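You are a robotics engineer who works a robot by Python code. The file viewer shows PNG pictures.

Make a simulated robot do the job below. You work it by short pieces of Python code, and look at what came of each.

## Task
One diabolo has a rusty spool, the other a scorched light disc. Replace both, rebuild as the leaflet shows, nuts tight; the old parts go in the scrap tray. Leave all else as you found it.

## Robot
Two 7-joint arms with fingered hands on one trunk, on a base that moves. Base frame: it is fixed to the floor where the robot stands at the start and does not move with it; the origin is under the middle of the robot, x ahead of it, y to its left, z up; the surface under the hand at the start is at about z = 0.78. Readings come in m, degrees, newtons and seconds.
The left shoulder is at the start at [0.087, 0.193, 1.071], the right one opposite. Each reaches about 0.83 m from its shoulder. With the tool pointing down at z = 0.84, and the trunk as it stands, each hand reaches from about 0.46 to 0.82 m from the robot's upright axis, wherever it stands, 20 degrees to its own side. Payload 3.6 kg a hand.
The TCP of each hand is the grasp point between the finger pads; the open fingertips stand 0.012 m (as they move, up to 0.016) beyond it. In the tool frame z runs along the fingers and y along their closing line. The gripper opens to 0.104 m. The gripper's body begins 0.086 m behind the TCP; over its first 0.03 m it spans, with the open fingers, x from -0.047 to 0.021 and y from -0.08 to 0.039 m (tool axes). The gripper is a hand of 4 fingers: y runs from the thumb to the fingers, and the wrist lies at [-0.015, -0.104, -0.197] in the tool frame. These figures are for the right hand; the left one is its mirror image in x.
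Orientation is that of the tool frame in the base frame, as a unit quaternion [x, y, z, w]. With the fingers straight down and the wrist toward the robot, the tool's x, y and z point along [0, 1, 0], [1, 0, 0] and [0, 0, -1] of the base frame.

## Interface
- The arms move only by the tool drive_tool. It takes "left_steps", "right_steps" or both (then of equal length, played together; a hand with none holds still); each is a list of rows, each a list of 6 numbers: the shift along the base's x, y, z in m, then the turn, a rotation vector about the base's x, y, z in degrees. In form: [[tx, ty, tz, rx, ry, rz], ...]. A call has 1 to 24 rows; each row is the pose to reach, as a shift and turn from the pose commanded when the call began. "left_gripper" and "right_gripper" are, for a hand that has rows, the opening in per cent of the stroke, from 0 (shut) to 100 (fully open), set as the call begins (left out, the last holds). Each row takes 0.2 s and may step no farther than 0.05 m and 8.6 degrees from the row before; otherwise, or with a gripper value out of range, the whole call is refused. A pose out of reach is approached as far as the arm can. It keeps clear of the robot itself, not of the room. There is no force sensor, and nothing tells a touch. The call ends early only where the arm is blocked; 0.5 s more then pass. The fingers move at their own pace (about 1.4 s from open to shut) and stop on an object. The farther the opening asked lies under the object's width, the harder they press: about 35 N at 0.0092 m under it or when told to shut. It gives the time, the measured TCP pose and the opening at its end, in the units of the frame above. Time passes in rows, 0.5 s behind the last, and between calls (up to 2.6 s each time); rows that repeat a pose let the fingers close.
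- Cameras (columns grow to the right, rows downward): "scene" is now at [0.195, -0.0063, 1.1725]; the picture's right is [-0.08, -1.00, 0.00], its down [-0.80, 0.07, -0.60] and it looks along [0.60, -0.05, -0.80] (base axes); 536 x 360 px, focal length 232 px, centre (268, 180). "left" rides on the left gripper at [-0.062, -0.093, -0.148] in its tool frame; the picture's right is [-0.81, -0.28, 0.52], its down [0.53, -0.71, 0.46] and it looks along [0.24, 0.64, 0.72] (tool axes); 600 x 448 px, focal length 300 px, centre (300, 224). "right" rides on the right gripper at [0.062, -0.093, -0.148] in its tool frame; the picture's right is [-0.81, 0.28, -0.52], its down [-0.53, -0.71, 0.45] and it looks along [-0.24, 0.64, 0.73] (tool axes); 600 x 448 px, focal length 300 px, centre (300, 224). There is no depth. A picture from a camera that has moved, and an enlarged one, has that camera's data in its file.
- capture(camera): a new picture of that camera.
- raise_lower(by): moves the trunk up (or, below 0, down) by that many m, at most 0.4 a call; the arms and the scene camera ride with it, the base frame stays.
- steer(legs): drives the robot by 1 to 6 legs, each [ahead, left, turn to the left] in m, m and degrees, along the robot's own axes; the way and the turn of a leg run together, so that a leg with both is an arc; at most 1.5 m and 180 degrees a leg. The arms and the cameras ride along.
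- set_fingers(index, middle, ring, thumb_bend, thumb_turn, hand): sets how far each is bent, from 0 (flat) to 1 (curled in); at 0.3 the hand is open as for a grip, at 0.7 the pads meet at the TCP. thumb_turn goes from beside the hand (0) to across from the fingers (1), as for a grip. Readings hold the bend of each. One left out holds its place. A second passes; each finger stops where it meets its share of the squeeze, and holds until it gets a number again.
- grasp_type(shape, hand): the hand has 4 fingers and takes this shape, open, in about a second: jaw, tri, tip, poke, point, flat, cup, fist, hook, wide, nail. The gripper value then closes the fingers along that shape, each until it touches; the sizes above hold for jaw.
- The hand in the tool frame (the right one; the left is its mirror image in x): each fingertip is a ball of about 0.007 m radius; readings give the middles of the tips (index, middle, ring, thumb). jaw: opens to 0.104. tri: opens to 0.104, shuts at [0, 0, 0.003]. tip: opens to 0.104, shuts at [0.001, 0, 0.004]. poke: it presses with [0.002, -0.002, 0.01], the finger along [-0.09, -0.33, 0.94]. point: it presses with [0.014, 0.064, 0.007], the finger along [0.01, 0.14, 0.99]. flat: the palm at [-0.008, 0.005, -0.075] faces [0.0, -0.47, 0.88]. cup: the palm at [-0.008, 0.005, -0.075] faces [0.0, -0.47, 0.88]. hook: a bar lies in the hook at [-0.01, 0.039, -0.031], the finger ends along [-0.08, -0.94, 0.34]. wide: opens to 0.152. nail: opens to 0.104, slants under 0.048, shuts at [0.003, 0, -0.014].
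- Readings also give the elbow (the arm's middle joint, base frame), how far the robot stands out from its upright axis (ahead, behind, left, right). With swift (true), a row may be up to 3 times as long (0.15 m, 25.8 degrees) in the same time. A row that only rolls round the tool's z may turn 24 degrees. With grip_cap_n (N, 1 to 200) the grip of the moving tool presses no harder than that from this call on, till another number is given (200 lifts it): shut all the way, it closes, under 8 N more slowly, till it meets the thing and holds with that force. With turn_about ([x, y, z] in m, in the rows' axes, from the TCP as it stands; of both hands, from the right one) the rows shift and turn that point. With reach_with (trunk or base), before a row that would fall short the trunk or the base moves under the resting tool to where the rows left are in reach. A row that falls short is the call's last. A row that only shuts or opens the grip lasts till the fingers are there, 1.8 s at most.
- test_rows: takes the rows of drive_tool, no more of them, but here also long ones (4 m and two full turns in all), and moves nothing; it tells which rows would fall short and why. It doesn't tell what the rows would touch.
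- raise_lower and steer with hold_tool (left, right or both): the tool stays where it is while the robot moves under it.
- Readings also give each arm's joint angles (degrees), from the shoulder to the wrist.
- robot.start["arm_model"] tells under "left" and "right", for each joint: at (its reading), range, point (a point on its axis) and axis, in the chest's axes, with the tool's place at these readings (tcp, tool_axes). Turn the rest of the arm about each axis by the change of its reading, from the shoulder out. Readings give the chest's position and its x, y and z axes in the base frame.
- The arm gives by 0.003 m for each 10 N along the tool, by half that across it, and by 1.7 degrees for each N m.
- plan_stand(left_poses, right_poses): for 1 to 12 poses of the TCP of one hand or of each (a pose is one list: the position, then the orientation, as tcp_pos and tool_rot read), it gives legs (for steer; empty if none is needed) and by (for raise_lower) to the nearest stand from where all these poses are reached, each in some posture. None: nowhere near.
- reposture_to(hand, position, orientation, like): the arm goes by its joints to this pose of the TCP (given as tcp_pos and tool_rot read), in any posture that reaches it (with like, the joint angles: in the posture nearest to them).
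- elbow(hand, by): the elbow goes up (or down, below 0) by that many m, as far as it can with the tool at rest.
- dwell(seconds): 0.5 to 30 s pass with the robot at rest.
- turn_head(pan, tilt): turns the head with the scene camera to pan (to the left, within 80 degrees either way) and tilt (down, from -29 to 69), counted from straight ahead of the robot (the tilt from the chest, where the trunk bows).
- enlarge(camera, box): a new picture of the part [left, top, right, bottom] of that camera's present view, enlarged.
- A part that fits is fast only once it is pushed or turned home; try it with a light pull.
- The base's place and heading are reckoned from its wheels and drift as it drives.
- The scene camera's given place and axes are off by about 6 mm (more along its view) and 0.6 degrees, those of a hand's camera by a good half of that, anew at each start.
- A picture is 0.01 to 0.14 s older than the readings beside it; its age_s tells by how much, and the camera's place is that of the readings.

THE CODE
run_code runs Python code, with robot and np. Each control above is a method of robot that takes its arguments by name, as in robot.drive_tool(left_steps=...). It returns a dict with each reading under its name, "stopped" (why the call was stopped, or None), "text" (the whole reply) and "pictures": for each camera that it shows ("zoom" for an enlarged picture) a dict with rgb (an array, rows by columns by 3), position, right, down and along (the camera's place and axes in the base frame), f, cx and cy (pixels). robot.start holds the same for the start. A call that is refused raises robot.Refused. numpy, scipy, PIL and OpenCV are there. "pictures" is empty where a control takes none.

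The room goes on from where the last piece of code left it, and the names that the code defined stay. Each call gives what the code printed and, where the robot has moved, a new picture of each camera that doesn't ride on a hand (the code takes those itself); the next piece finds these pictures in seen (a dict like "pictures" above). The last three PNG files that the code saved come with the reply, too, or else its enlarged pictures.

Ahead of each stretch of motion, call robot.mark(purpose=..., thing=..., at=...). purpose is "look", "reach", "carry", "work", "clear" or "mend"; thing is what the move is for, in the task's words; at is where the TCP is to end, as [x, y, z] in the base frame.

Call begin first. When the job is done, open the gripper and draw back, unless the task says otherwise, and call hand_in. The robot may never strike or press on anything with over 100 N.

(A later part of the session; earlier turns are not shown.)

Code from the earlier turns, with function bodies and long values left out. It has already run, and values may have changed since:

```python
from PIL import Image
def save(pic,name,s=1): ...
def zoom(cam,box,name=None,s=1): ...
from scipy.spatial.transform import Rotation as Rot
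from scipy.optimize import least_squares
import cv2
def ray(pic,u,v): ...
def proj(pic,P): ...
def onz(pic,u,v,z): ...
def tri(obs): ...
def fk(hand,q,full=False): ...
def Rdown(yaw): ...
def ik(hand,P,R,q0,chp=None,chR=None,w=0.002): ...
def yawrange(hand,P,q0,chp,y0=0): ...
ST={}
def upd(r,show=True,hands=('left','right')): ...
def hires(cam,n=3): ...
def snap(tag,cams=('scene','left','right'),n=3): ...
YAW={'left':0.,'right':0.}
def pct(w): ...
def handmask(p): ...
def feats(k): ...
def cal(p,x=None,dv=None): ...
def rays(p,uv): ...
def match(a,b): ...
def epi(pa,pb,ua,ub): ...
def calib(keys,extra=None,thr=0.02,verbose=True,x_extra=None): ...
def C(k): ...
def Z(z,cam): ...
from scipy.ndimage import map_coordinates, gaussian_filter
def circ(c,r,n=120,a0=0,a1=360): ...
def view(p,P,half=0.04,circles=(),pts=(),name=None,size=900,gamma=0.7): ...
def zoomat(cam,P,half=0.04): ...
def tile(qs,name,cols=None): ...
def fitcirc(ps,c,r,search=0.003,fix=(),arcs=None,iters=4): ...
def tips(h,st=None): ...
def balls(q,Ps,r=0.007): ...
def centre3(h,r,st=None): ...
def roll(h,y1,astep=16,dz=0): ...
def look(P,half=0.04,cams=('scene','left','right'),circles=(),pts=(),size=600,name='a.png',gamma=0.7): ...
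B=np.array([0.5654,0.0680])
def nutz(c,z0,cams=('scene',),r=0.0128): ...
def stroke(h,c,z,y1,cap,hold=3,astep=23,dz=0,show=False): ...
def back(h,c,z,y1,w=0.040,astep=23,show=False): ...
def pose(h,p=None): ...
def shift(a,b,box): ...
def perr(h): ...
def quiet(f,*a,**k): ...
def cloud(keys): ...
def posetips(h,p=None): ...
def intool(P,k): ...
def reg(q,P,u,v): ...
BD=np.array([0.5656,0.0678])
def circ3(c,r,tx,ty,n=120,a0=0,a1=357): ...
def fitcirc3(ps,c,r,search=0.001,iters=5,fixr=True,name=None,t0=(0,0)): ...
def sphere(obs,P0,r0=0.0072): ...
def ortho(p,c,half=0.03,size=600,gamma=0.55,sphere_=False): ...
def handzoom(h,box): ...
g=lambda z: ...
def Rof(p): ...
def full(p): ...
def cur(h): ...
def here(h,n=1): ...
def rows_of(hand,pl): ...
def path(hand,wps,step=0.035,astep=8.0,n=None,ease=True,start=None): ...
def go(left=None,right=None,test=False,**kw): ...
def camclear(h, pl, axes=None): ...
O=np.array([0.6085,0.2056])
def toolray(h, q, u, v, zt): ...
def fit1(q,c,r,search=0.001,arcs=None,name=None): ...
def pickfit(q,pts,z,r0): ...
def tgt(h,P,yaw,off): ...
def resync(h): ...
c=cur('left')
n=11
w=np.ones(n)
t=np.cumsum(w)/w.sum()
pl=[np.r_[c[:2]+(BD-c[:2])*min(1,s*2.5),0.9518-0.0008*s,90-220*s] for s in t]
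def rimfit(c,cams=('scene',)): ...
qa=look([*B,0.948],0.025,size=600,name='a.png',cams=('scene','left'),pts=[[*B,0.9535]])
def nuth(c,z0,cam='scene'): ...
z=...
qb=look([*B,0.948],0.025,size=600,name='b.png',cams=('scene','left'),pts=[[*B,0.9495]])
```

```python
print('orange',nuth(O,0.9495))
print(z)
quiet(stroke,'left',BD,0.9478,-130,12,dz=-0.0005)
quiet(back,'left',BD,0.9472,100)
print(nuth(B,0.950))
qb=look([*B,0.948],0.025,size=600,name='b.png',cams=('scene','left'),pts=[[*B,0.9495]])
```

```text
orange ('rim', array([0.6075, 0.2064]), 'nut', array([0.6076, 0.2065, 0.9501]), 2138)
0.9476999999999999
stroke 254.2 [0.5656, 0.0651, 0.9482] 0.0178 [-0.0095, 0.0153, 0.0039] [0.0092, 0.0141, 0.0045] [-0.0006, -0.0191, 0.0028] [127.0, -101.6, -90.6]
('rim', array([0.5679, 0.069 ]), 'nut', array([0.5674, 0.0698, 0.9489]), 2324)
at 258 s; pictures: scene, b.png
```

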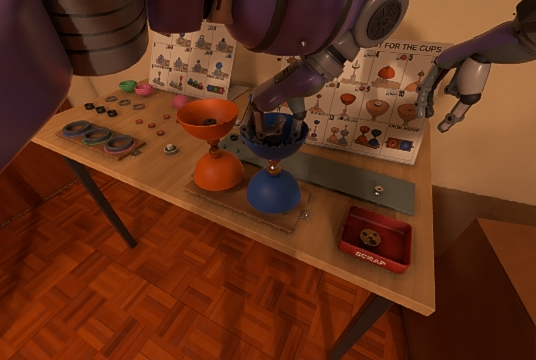

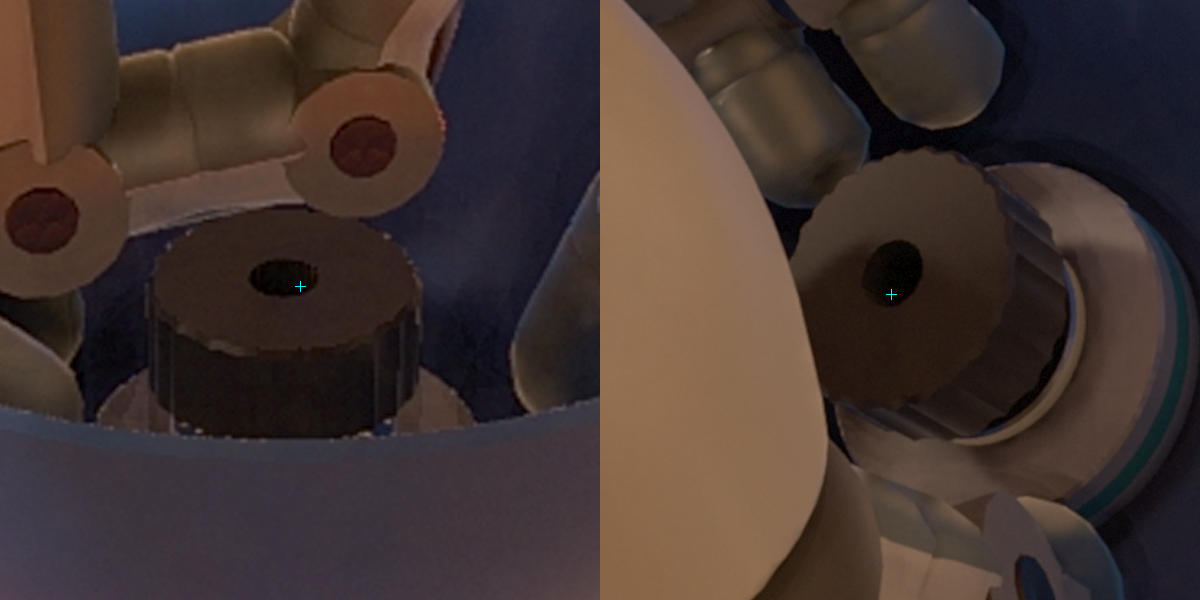

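```python
def knurl(c,z,h='left'):
    zc=cal(zoomat(h,[*c,z],0.022));q=view(zc,[*c,z],0.022,size=600,gamma=0.6)
    P,R=pose(h)
    # rectified top view in the tool's frame (x right, y up)
    s=np.linspace(-0.02,0.02,500);X,Y=np.meshgrid(s,-s)
    W=np.r_[c,z]+X[...,None]*(-R[:,0])*np.array([1,1,0])+Y[...,None]*R[:,1]*np.array([1,1,0])
    uv=proj(q,W.reshape(-1,3)).reshape(500,500,2).astype(np.float32)
    im=cv2.remap(q['rgb'],uv[...,0]-.5,uv[...,1]-.5,cv2.INTER_CUBIC)
    return {'ov':im}
def yawof(h):
    R=Rot.from_quat(ST[h+'_tool_rot']).as_matrix();return round(float(np.degrees(np.arctan2(R[1,1],R[0,1]))),1)
def turn(h,c,z,y1,cap=None,hold=0,astep=20):
    y0=YAW[h];n=max(1,int(np.ceil(abs(y1-y0)/astep)))
    pl=[np.r_[c,z,y0]]*hold+[np.r_[c,z,y0+(y1-y0)*(i+1)/n] for i in range(n)]
    kw={h[0]+'g':0} if hold else {}
    quiet(go,**{h:pl},**kw,cap=cap,show=False)
    print(ST['t'],'yaw',y1,yawof(h),ST[h+'_tcp_pos'],ST[h+'_gripper_width'],ST[h+'_fingertips'][0],ST[h+'_fingertips'][1],ST[h+'_fingertips'][3])
K=[]
turn('left',BD,0.9472,80,cap=20,hold=3);K.append(knurl(B,0.950))
turn('left',BD,0.9472,20);K.append(knurl(B,0.950))
tile(K,'a.png')
print(rimfit(B))
```

```text
260.8 yaw 80 79.8 [0.5654, 0.0676, 0.9477] 0.0163 [-0.0105, 0.0165, 0.0032] [0.0097, 0.0139, 0.0038] [-0.0014, -0.0168, 0.003]
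261.9 yaw 20 19.9 [0.5647, 0.0677, 0.949] 0.0162 [-0.0099, 0.0158, 0.0037] [0.0097, 0.0139, 0.0038] [-0.0014, -0.0168, 0.003]
(array([0.5662, 0.0662]), np.float64(0.39))
at 262 s; pictures: scene, a.png
```

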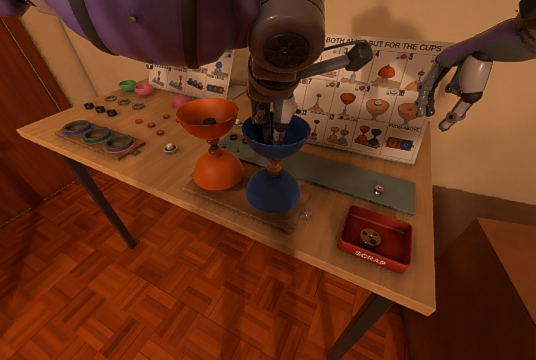

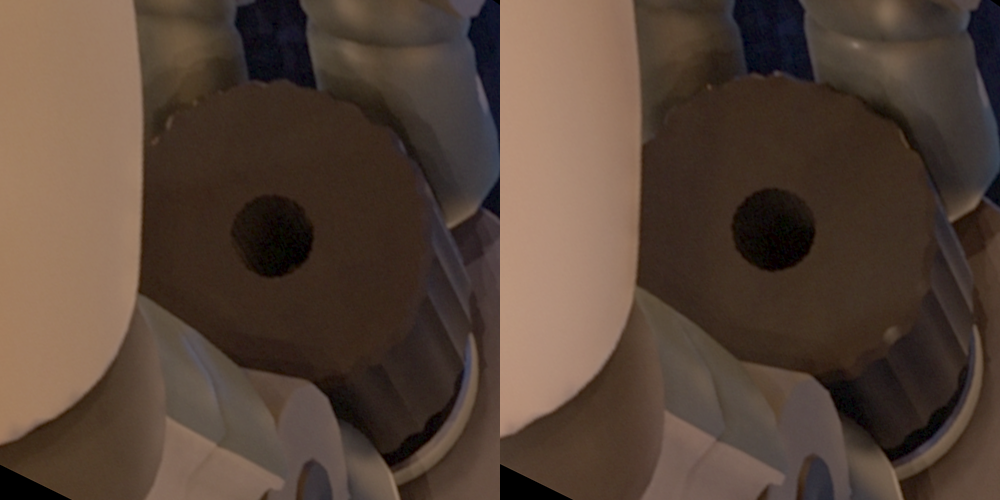

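```python
turn('left',BD,0.947,-32.5);K.append(knurl(B,0.950))
print(rimfit(B))
tile(K[-3:],'a.png')
```

```text
263.0 yaw -32.5 -32.4 [0.567, 0.0669, 0.9483] 0.0156 [-0.0096, 0.0158, 0.0037] [0.0075, 0.0141, 0.0038] [-0.0014, -0.0168, 0.003]
(array([0.5658, 0.0676]), np.float64(0.39))
at 263 s; pictures: scene, a.png
```

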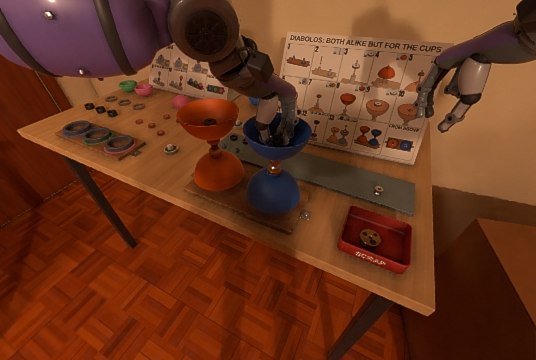

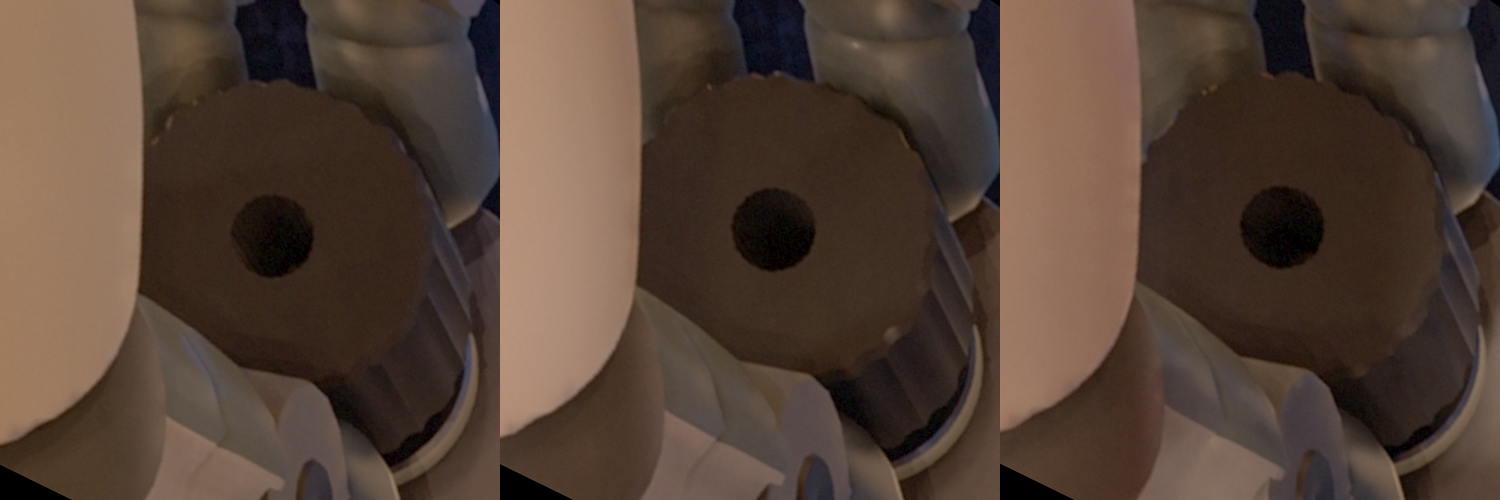

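```python
turn('left',BD,0.947,-85);K.append(knurl(B,0.950))
print(rimfit(B))
tile(K[-3:],'a.png')
qs=look([*B,0.90],0.10,size=900,name='b.png',cams=('scene',),circles=[([*B,0.9706],0.0599)])
```

```text
264.0 yaw -85 -84.7 [0.5674, 0.0668, 0.9484] 0.0155 [-0.0096, 0.0158, 0.0037] [0.0075, 0.0141, 0.0038] [-0.0024, -0.0168, 0.0029]
(array([0.5649, 0.0661]), np.float64(0.35))
at 264 s; pictures: scene, a.png, b.png
```

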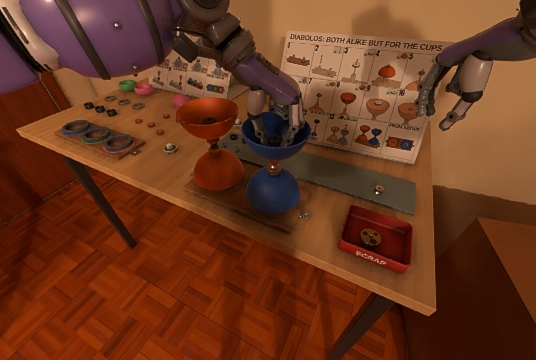

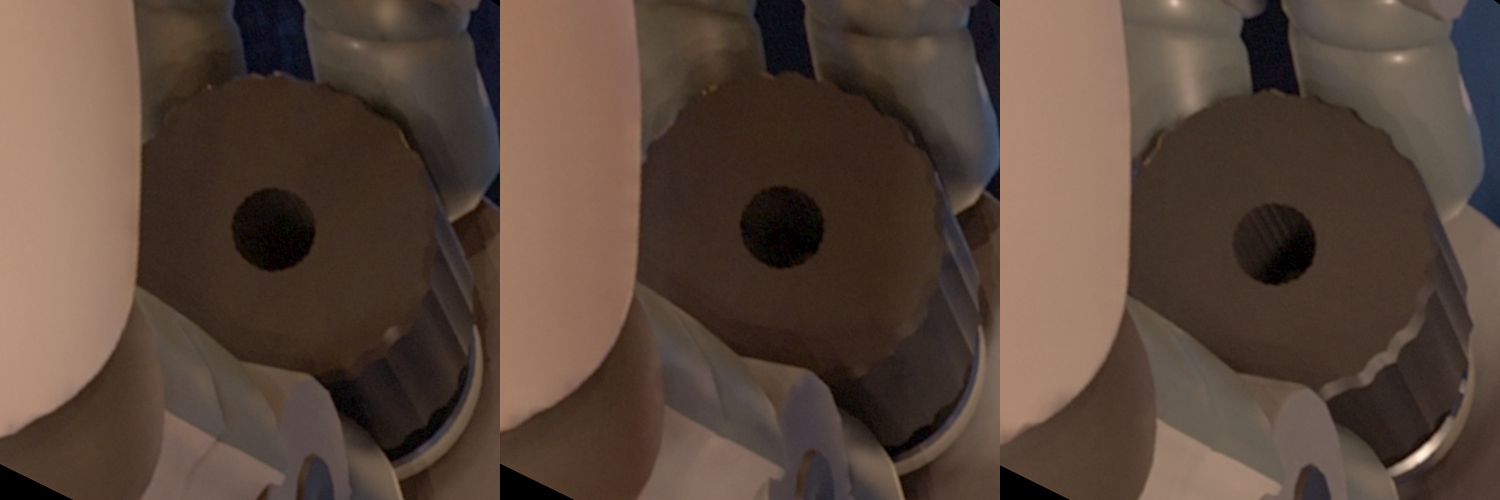

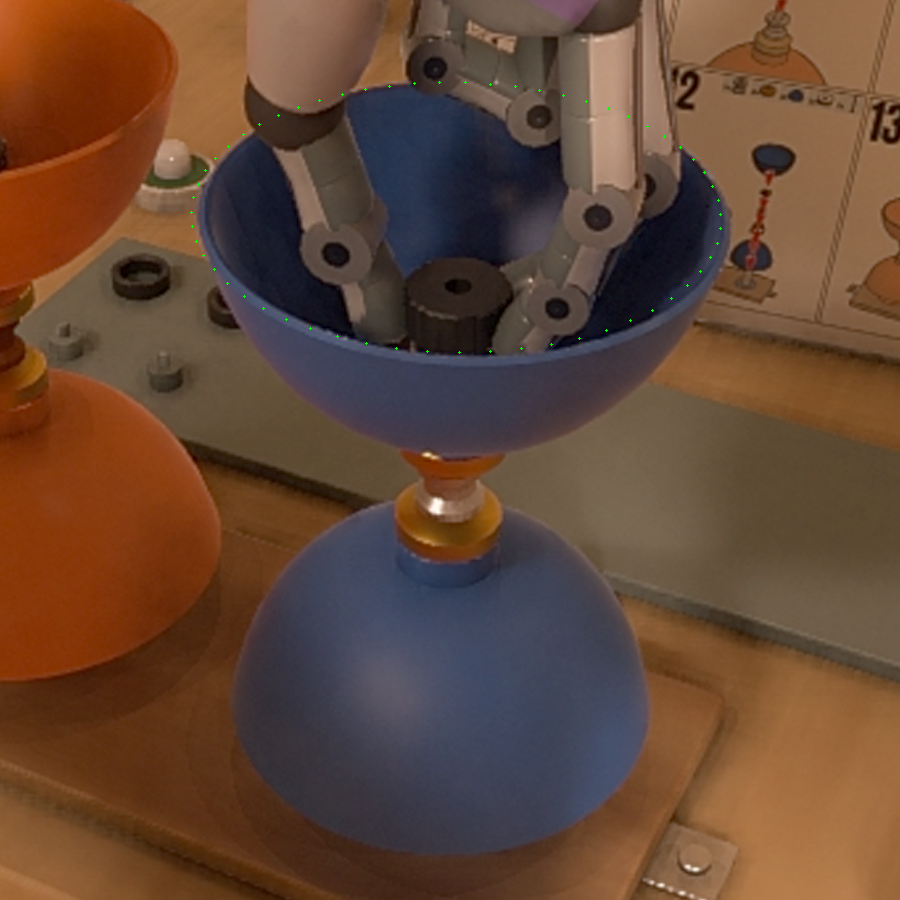

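```python
def kphase(k,show=None):
    im=k['ov'].astype(float);g_=gaussian_filter(im.sum(2),2)
    sub=g_[170:330,180:340];m=sub<(np.percentile(sub,5)+np.median(sub))/2+3
    n_,lab=cv2.connectedComponents(m.astype(np.uint8));kk=np.bincount(lab.ravel())[1:].argmax()+1
    vv,uu=np.nonzero(lab==kk);cu,cv_=(uu.min()+uu.max())/2+180,(vv.min()+vv.max())/2+170
    a=np.radians(np.arange(-75,135,0.25));rr=np.arange(130,185,0.5)
    A,RR=np.meshgrid(a,rr);U=cu+RR*np.cos(A);Vv=cv_-RR*np.sin(A)
    pol=cv2.remap(k['ov'],U.astype(np.float32),Vv.astype(np.float32),cv2.INTER_CUBIC)
    pol=np.clip((pol.astype(float)-30)*2.2,0,255).astype(np.uint8)
    pol=cv2.resize(pol,None,fx=2,fy=1.3)
    for d in range(-75,135,15): cv2.line(pol,(int((d+75)*8),0),(int((d+75)*8),15),(0,255,0),1)
    return {'ov':pol}
tile([kphase(k) for k in K],'a.png',1)
```

```text
at 264 s; pictures: a.png
```

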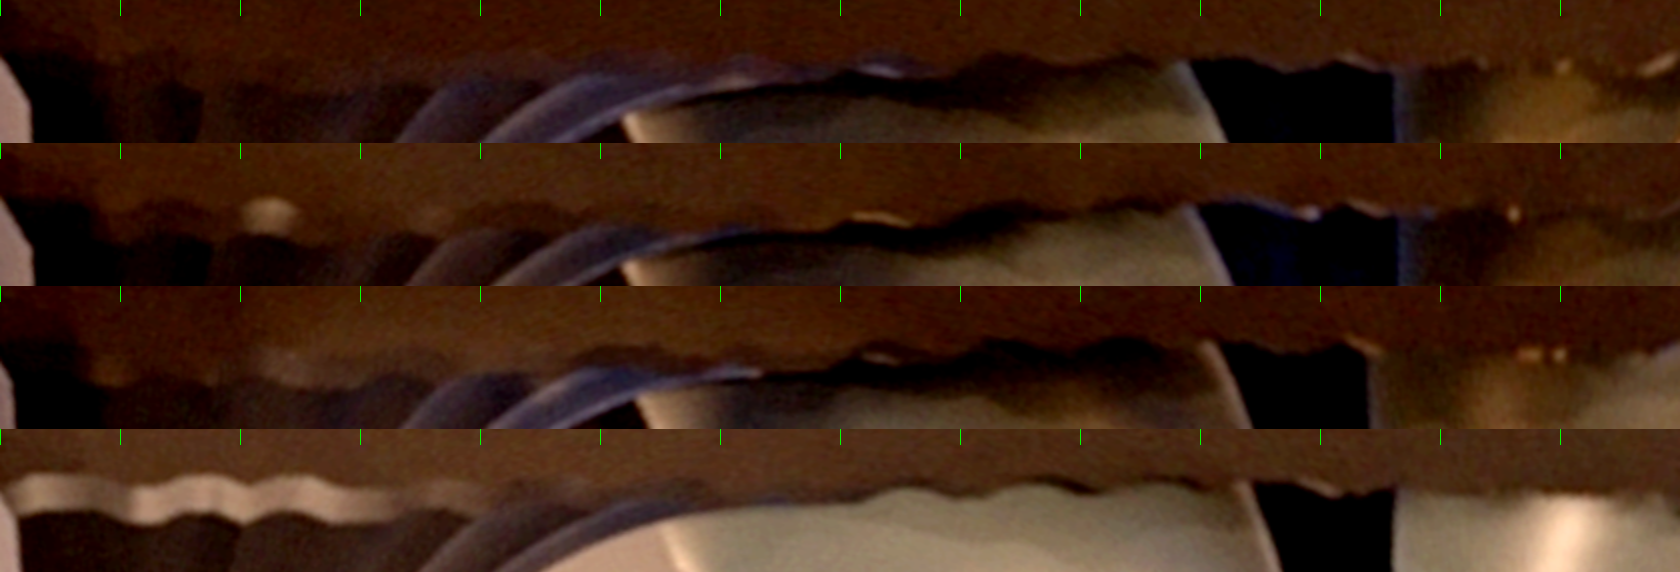

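```python
turn('left',BD,0.947,-94,cap=32,hold=1);K.append(knurl(B,0.950))
print(rimfit(B))
tile([kphase(k) for k in K[-3:]],'a.png',1);tile(K[-3:],'b.png')
```

```text
264.9 yaw -94 -94.0 [0.5664, 0.065, 0.9478] 0.0137 [-0.0049, 0.0133, 0.0029] [0.0067, 0.0101, 0.0017] [-0.0012, -0.0137, 0.0013]
(array([0.5657, 0.0668]), np.float64(0.43))
at 266 s; pictures: scene, a.png, b.png
```

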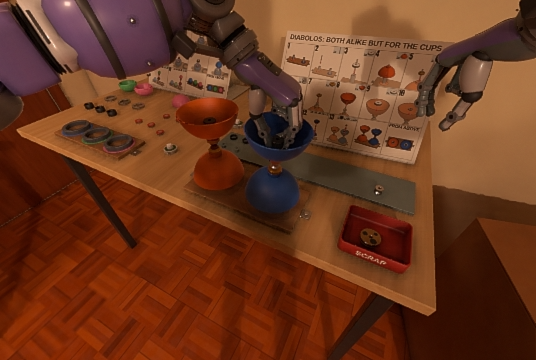

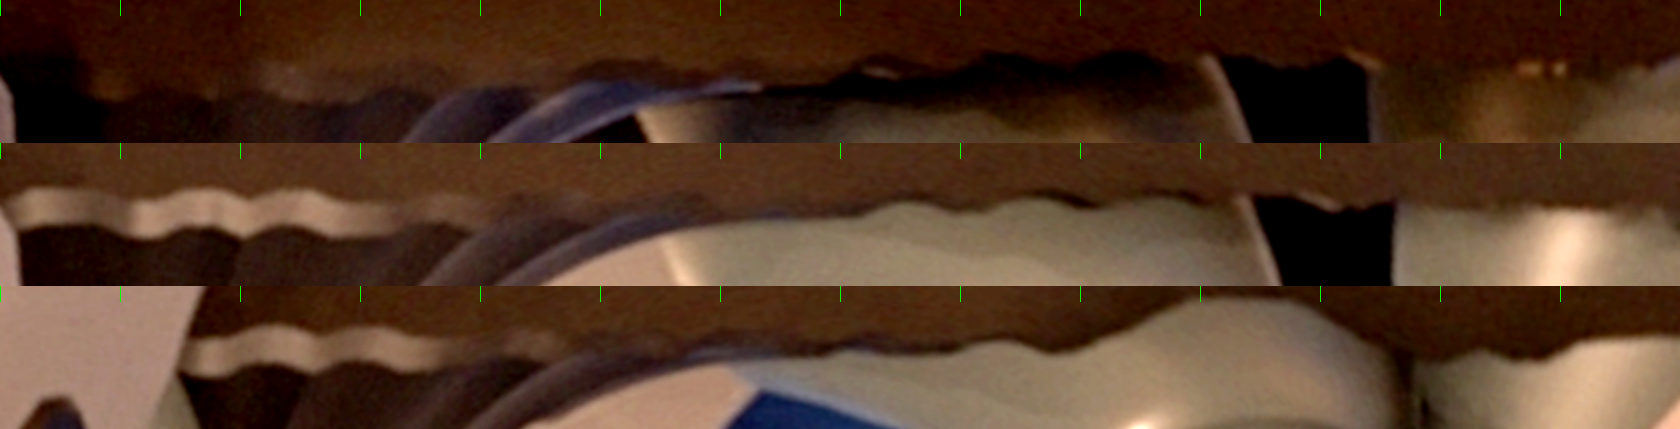

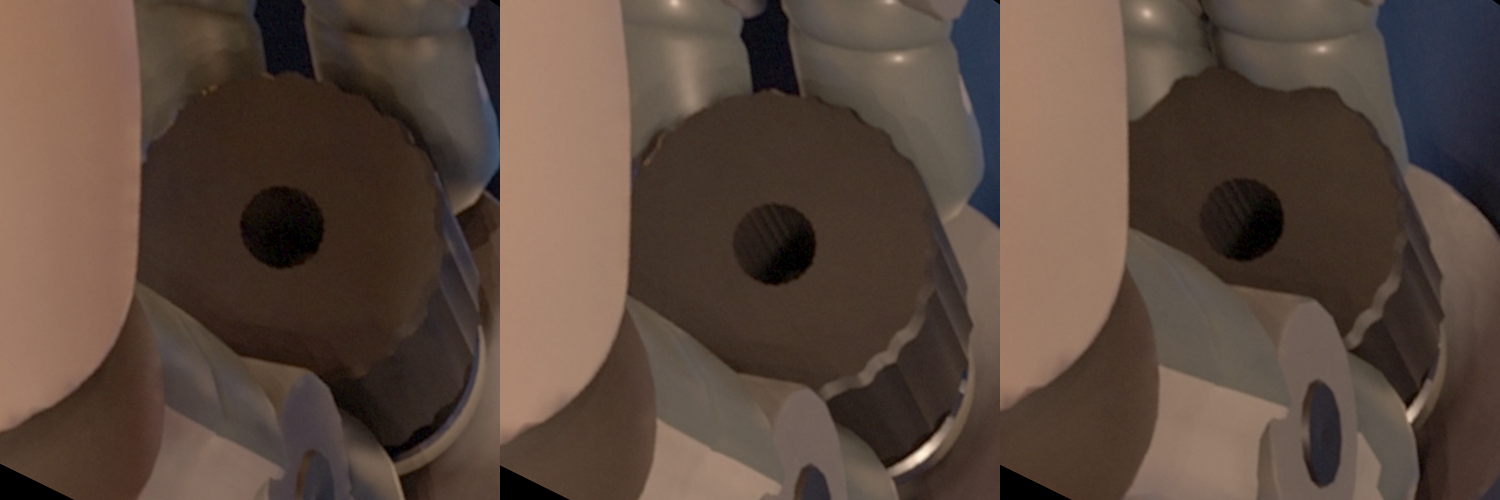

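```python
qa=look([*B,0.948],0.025,size=800,name='a.png',cams=('scene',),pts=[[*B,0.9495]],gamma=0.5)
turn('left',BD,0.947,-116,astep=11)
qb=look([*B,0.948],0.025,size=800,name='a.png',cams=('scene',),pts=[[*B,0.9495]],gamma=0.5)
tile(qa+qb,'a.png')
qs=look([*B,0.90],0.10,size=900,name='b.png',cams=('scene',),circles=[([*B,0.9706],0.0599)])
```

```text
266.6 yaw -116 -116.4 [0.5663, 0.0616, 0.9487] 0.0027 [-0.0091, -0.0014, -0.0017] [0.0106, -0.0038, -0.0027] [-0.0032, 0.0189, -0.0118]
at 268 s; pictures: scene, a.png, b.png
```

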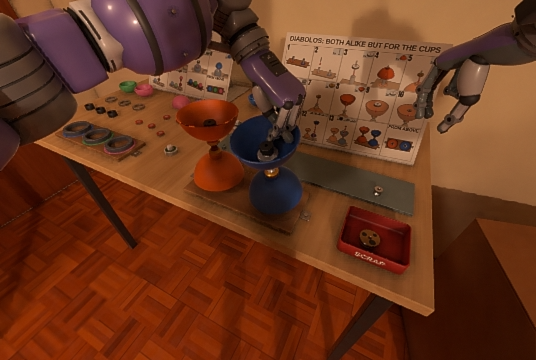

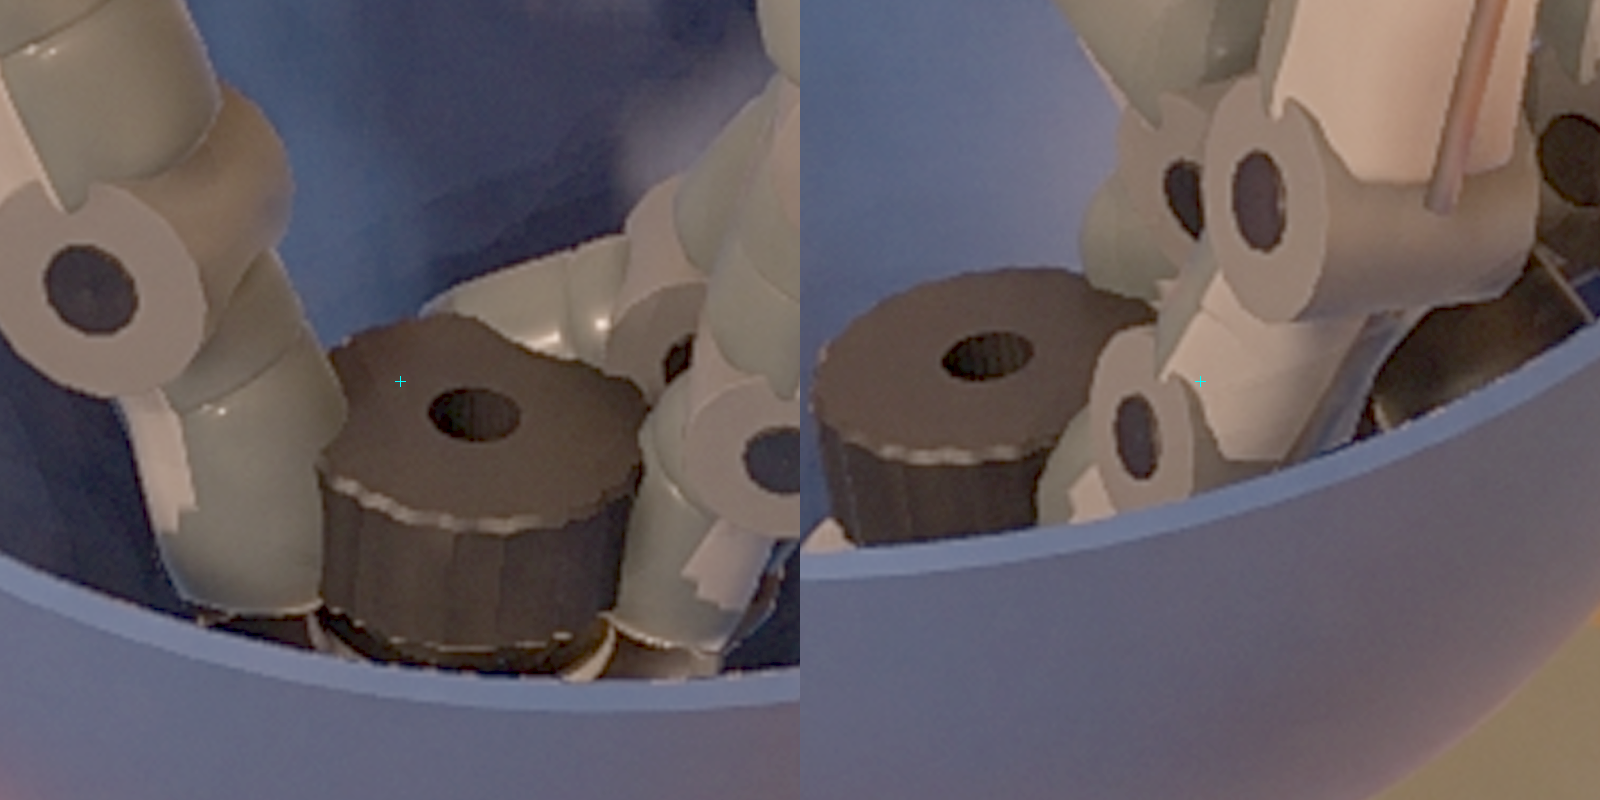

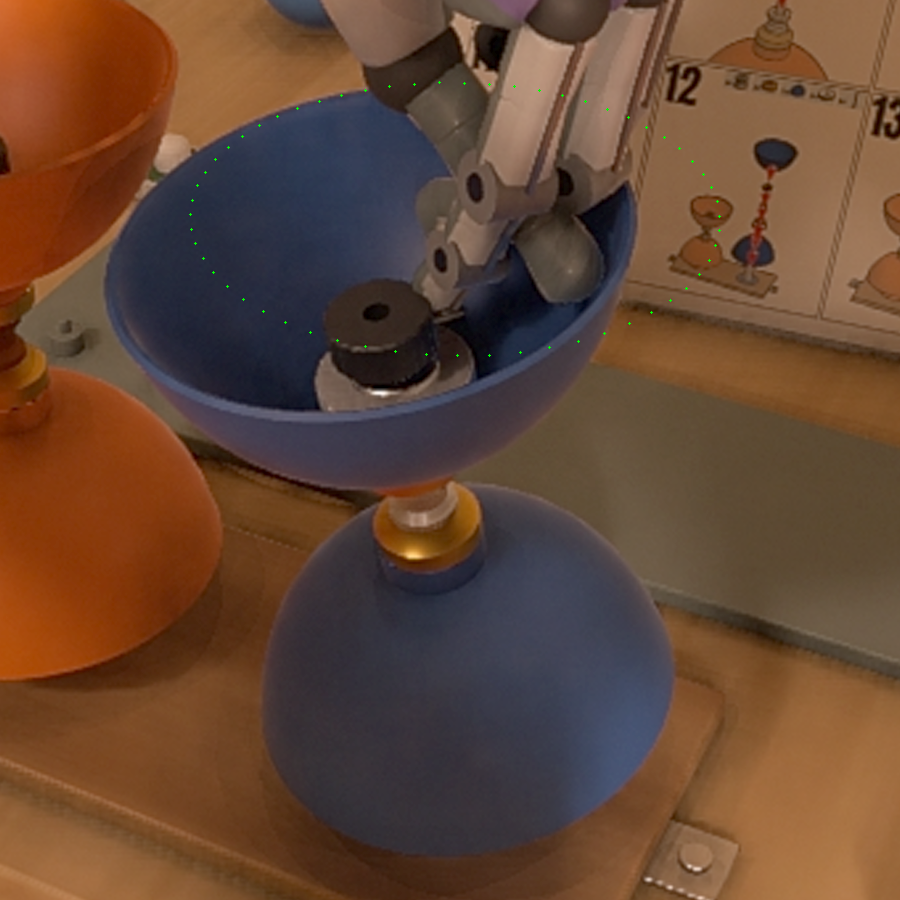

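```python
q=qs[0]
pts=[(107,275),(122,218),(170,168),(240,127),(310,101),(360,91),(637,220),(622,270),(580,330),(500,385),(420,414),(340,424),(260,417),(180,388),(125,335)]
def rim3(q,pts,x0,r=0.0599,piv=None):
    def f(x):
        n=np.r_[x[3],x[4],1];n/=np.linalg.norm(n);out=[]
        for u,v in pts:
            o,d=ray(q,u,v);P=o+d*((x[:3]-o)@n)/(d@n);out.append((np.linalg.norm(P-x[:3])-r)*1e3)
        return np.array(out)
    s=least_squares(f,x0,x_scale=[.001]*3+[.01]*2);return s.x,abs(s.fun).max()
print(rim3(q,pts,np.r_[0.545,0.09,0.968,-0.2,0.15]))
print(ST['left_fingertips'],ST['left_bend'],posetips('left'))
Image.fromarray(hires('scene',3)['rgb']).save('a.png')
Image.fromarray(np.hstack([robot.capture(camera=c)['pictures'][c]['rgb'] for c in('left','right')])).save('b.png')
q2=look([0.555,0.075,0.955],0.07,size=1200,name='c.png',cams=('scene',),gamma=0.55)
```

```text
(array([ 0.5547,  0.0864,  0.966 , -0.128 ,  0.0963]), np.float64(1.0275462861016396))
[[-0.0091, -0.0014, -0.0017], [0.0106, -0.0038, -0.0027], [0.0243, -0.0043, -0.0659], [-0.0032, 0.0189, -0.0118]] [0.73, 0.74, 1.0, 0.82, 1.0] [[0.5589 0.0734 0.95  ]
 [0.5776 0.0669 0.951 ]
 [0.5901 0.0617 1.0143]
 [0.5552 0.0527 0.9602]]
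at 275 s; pictures: a.png, b.png, c.png
```

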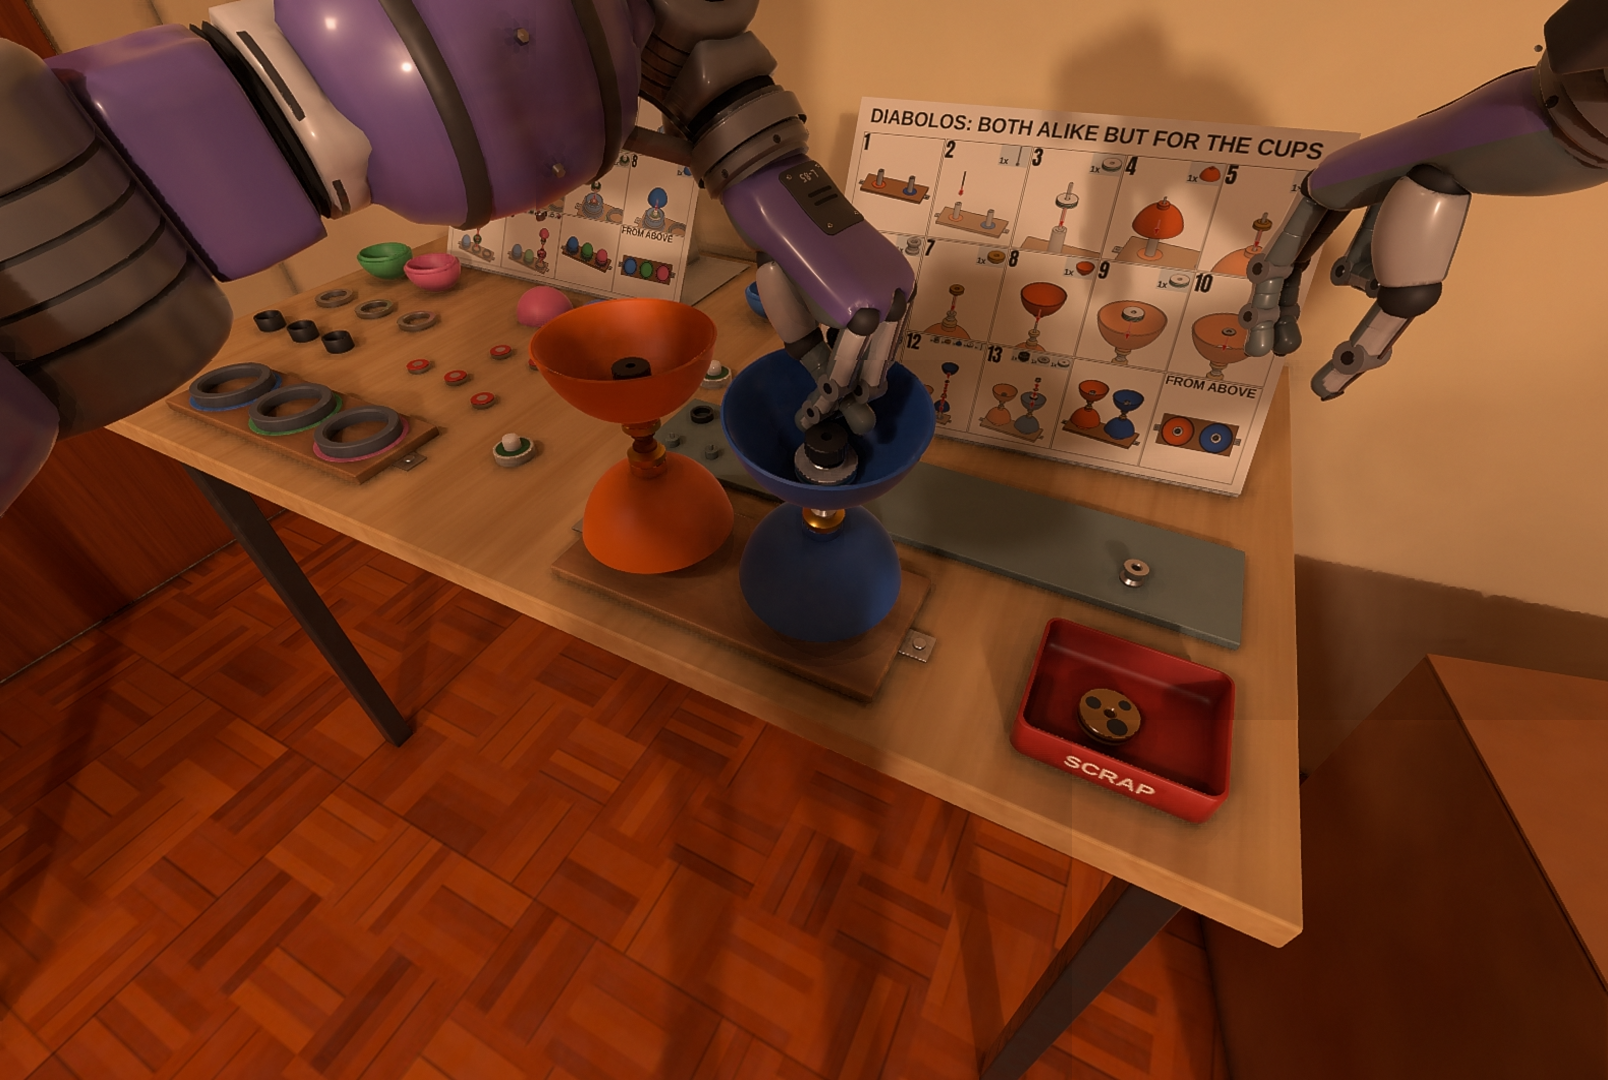

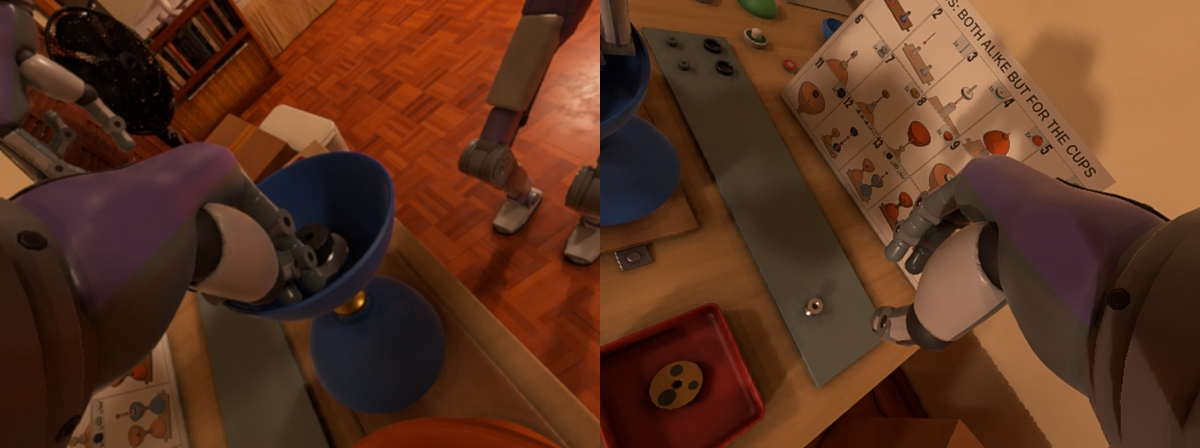

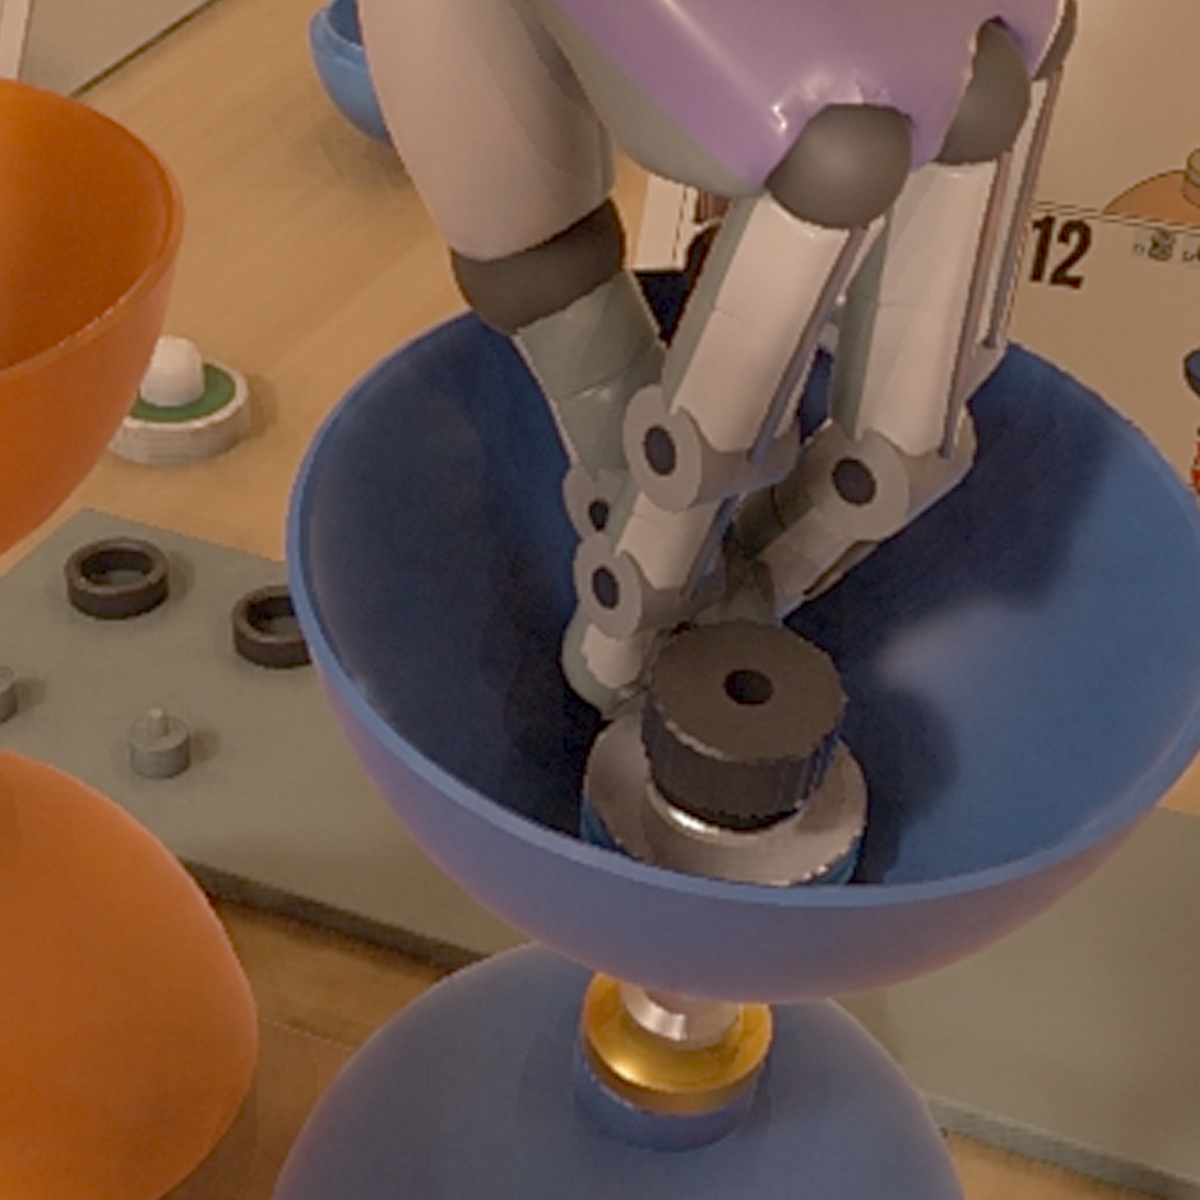

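```python
r=robot.capture(camera='scene');print({k:r[k] for k in r if k.startswith('left_') or k=='t'})
qs=look([0.553,0.068,0.93],0.10,size=900,name='a.png',cams=('scene','left'),circles=[([*B,0.9706],0.0599)],pts=[[*B,0.9495]],gamma=0.6)
r=robot.capture(camera='scene');print(r['t'] if 't' in r else r.keys())
```

```text
{}
dict_keys(['stopped', 'text', 'taken', 'pictures'])
at 279 s; pictures: a.png
```

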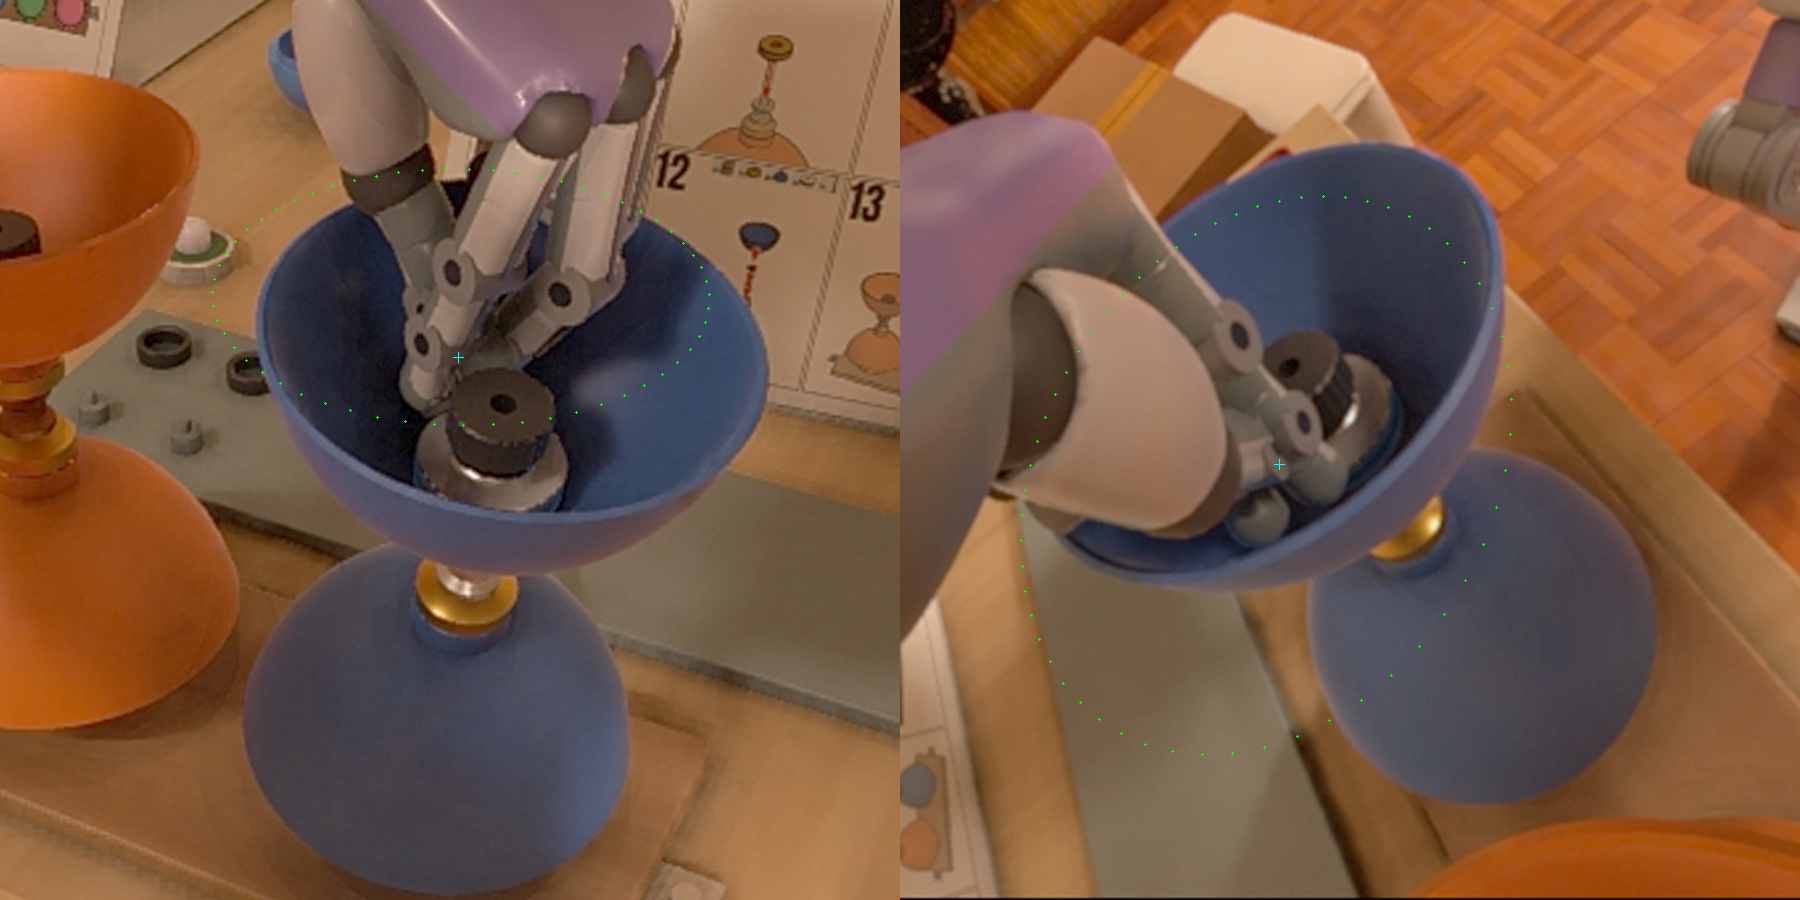

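```python
print(tri([(qs[0],503,404),(qs[1],391,368)]))
robot.mark(purpose='mend',thing='blue diabolo',at=[*map(float,BD),0.968])
r=go(left=[np.r_[BD,z,-116] for z in(0.954,0.962,0.968)],cap=6,show=False)
print(ST['t'],ST['left_tcp_pos'],ST['left_gripper_width'],ST['left_fingertips'])
qs=look([0.56,0.068,0.93],0.10,size=900,name='a.png',cams=('scene','left'),circles=[([*B,0.9706],0.0599)],pts=[[*B,0.9495]],gamma=0.6)
```

```text
(array([0.5459, 0.054 , 0.9506]), [0.0003, 0.0003])
   left err mm [ 1.3 -2.6  0.3]
["left joints allow a turn about the tool's z of: [30.0, -240.0]"]
280.7 [0.5669, 0.0652, 0.9683] 0.0002 [[-0.0067, -0.0012, 0.0029], [0.0103, -0.0068, -0.0012], [0.0254, -0.0067, -0.0578], [0.0005, 0.0111, -0.0022]]
at 281 s; pictures: scene, a.png
```

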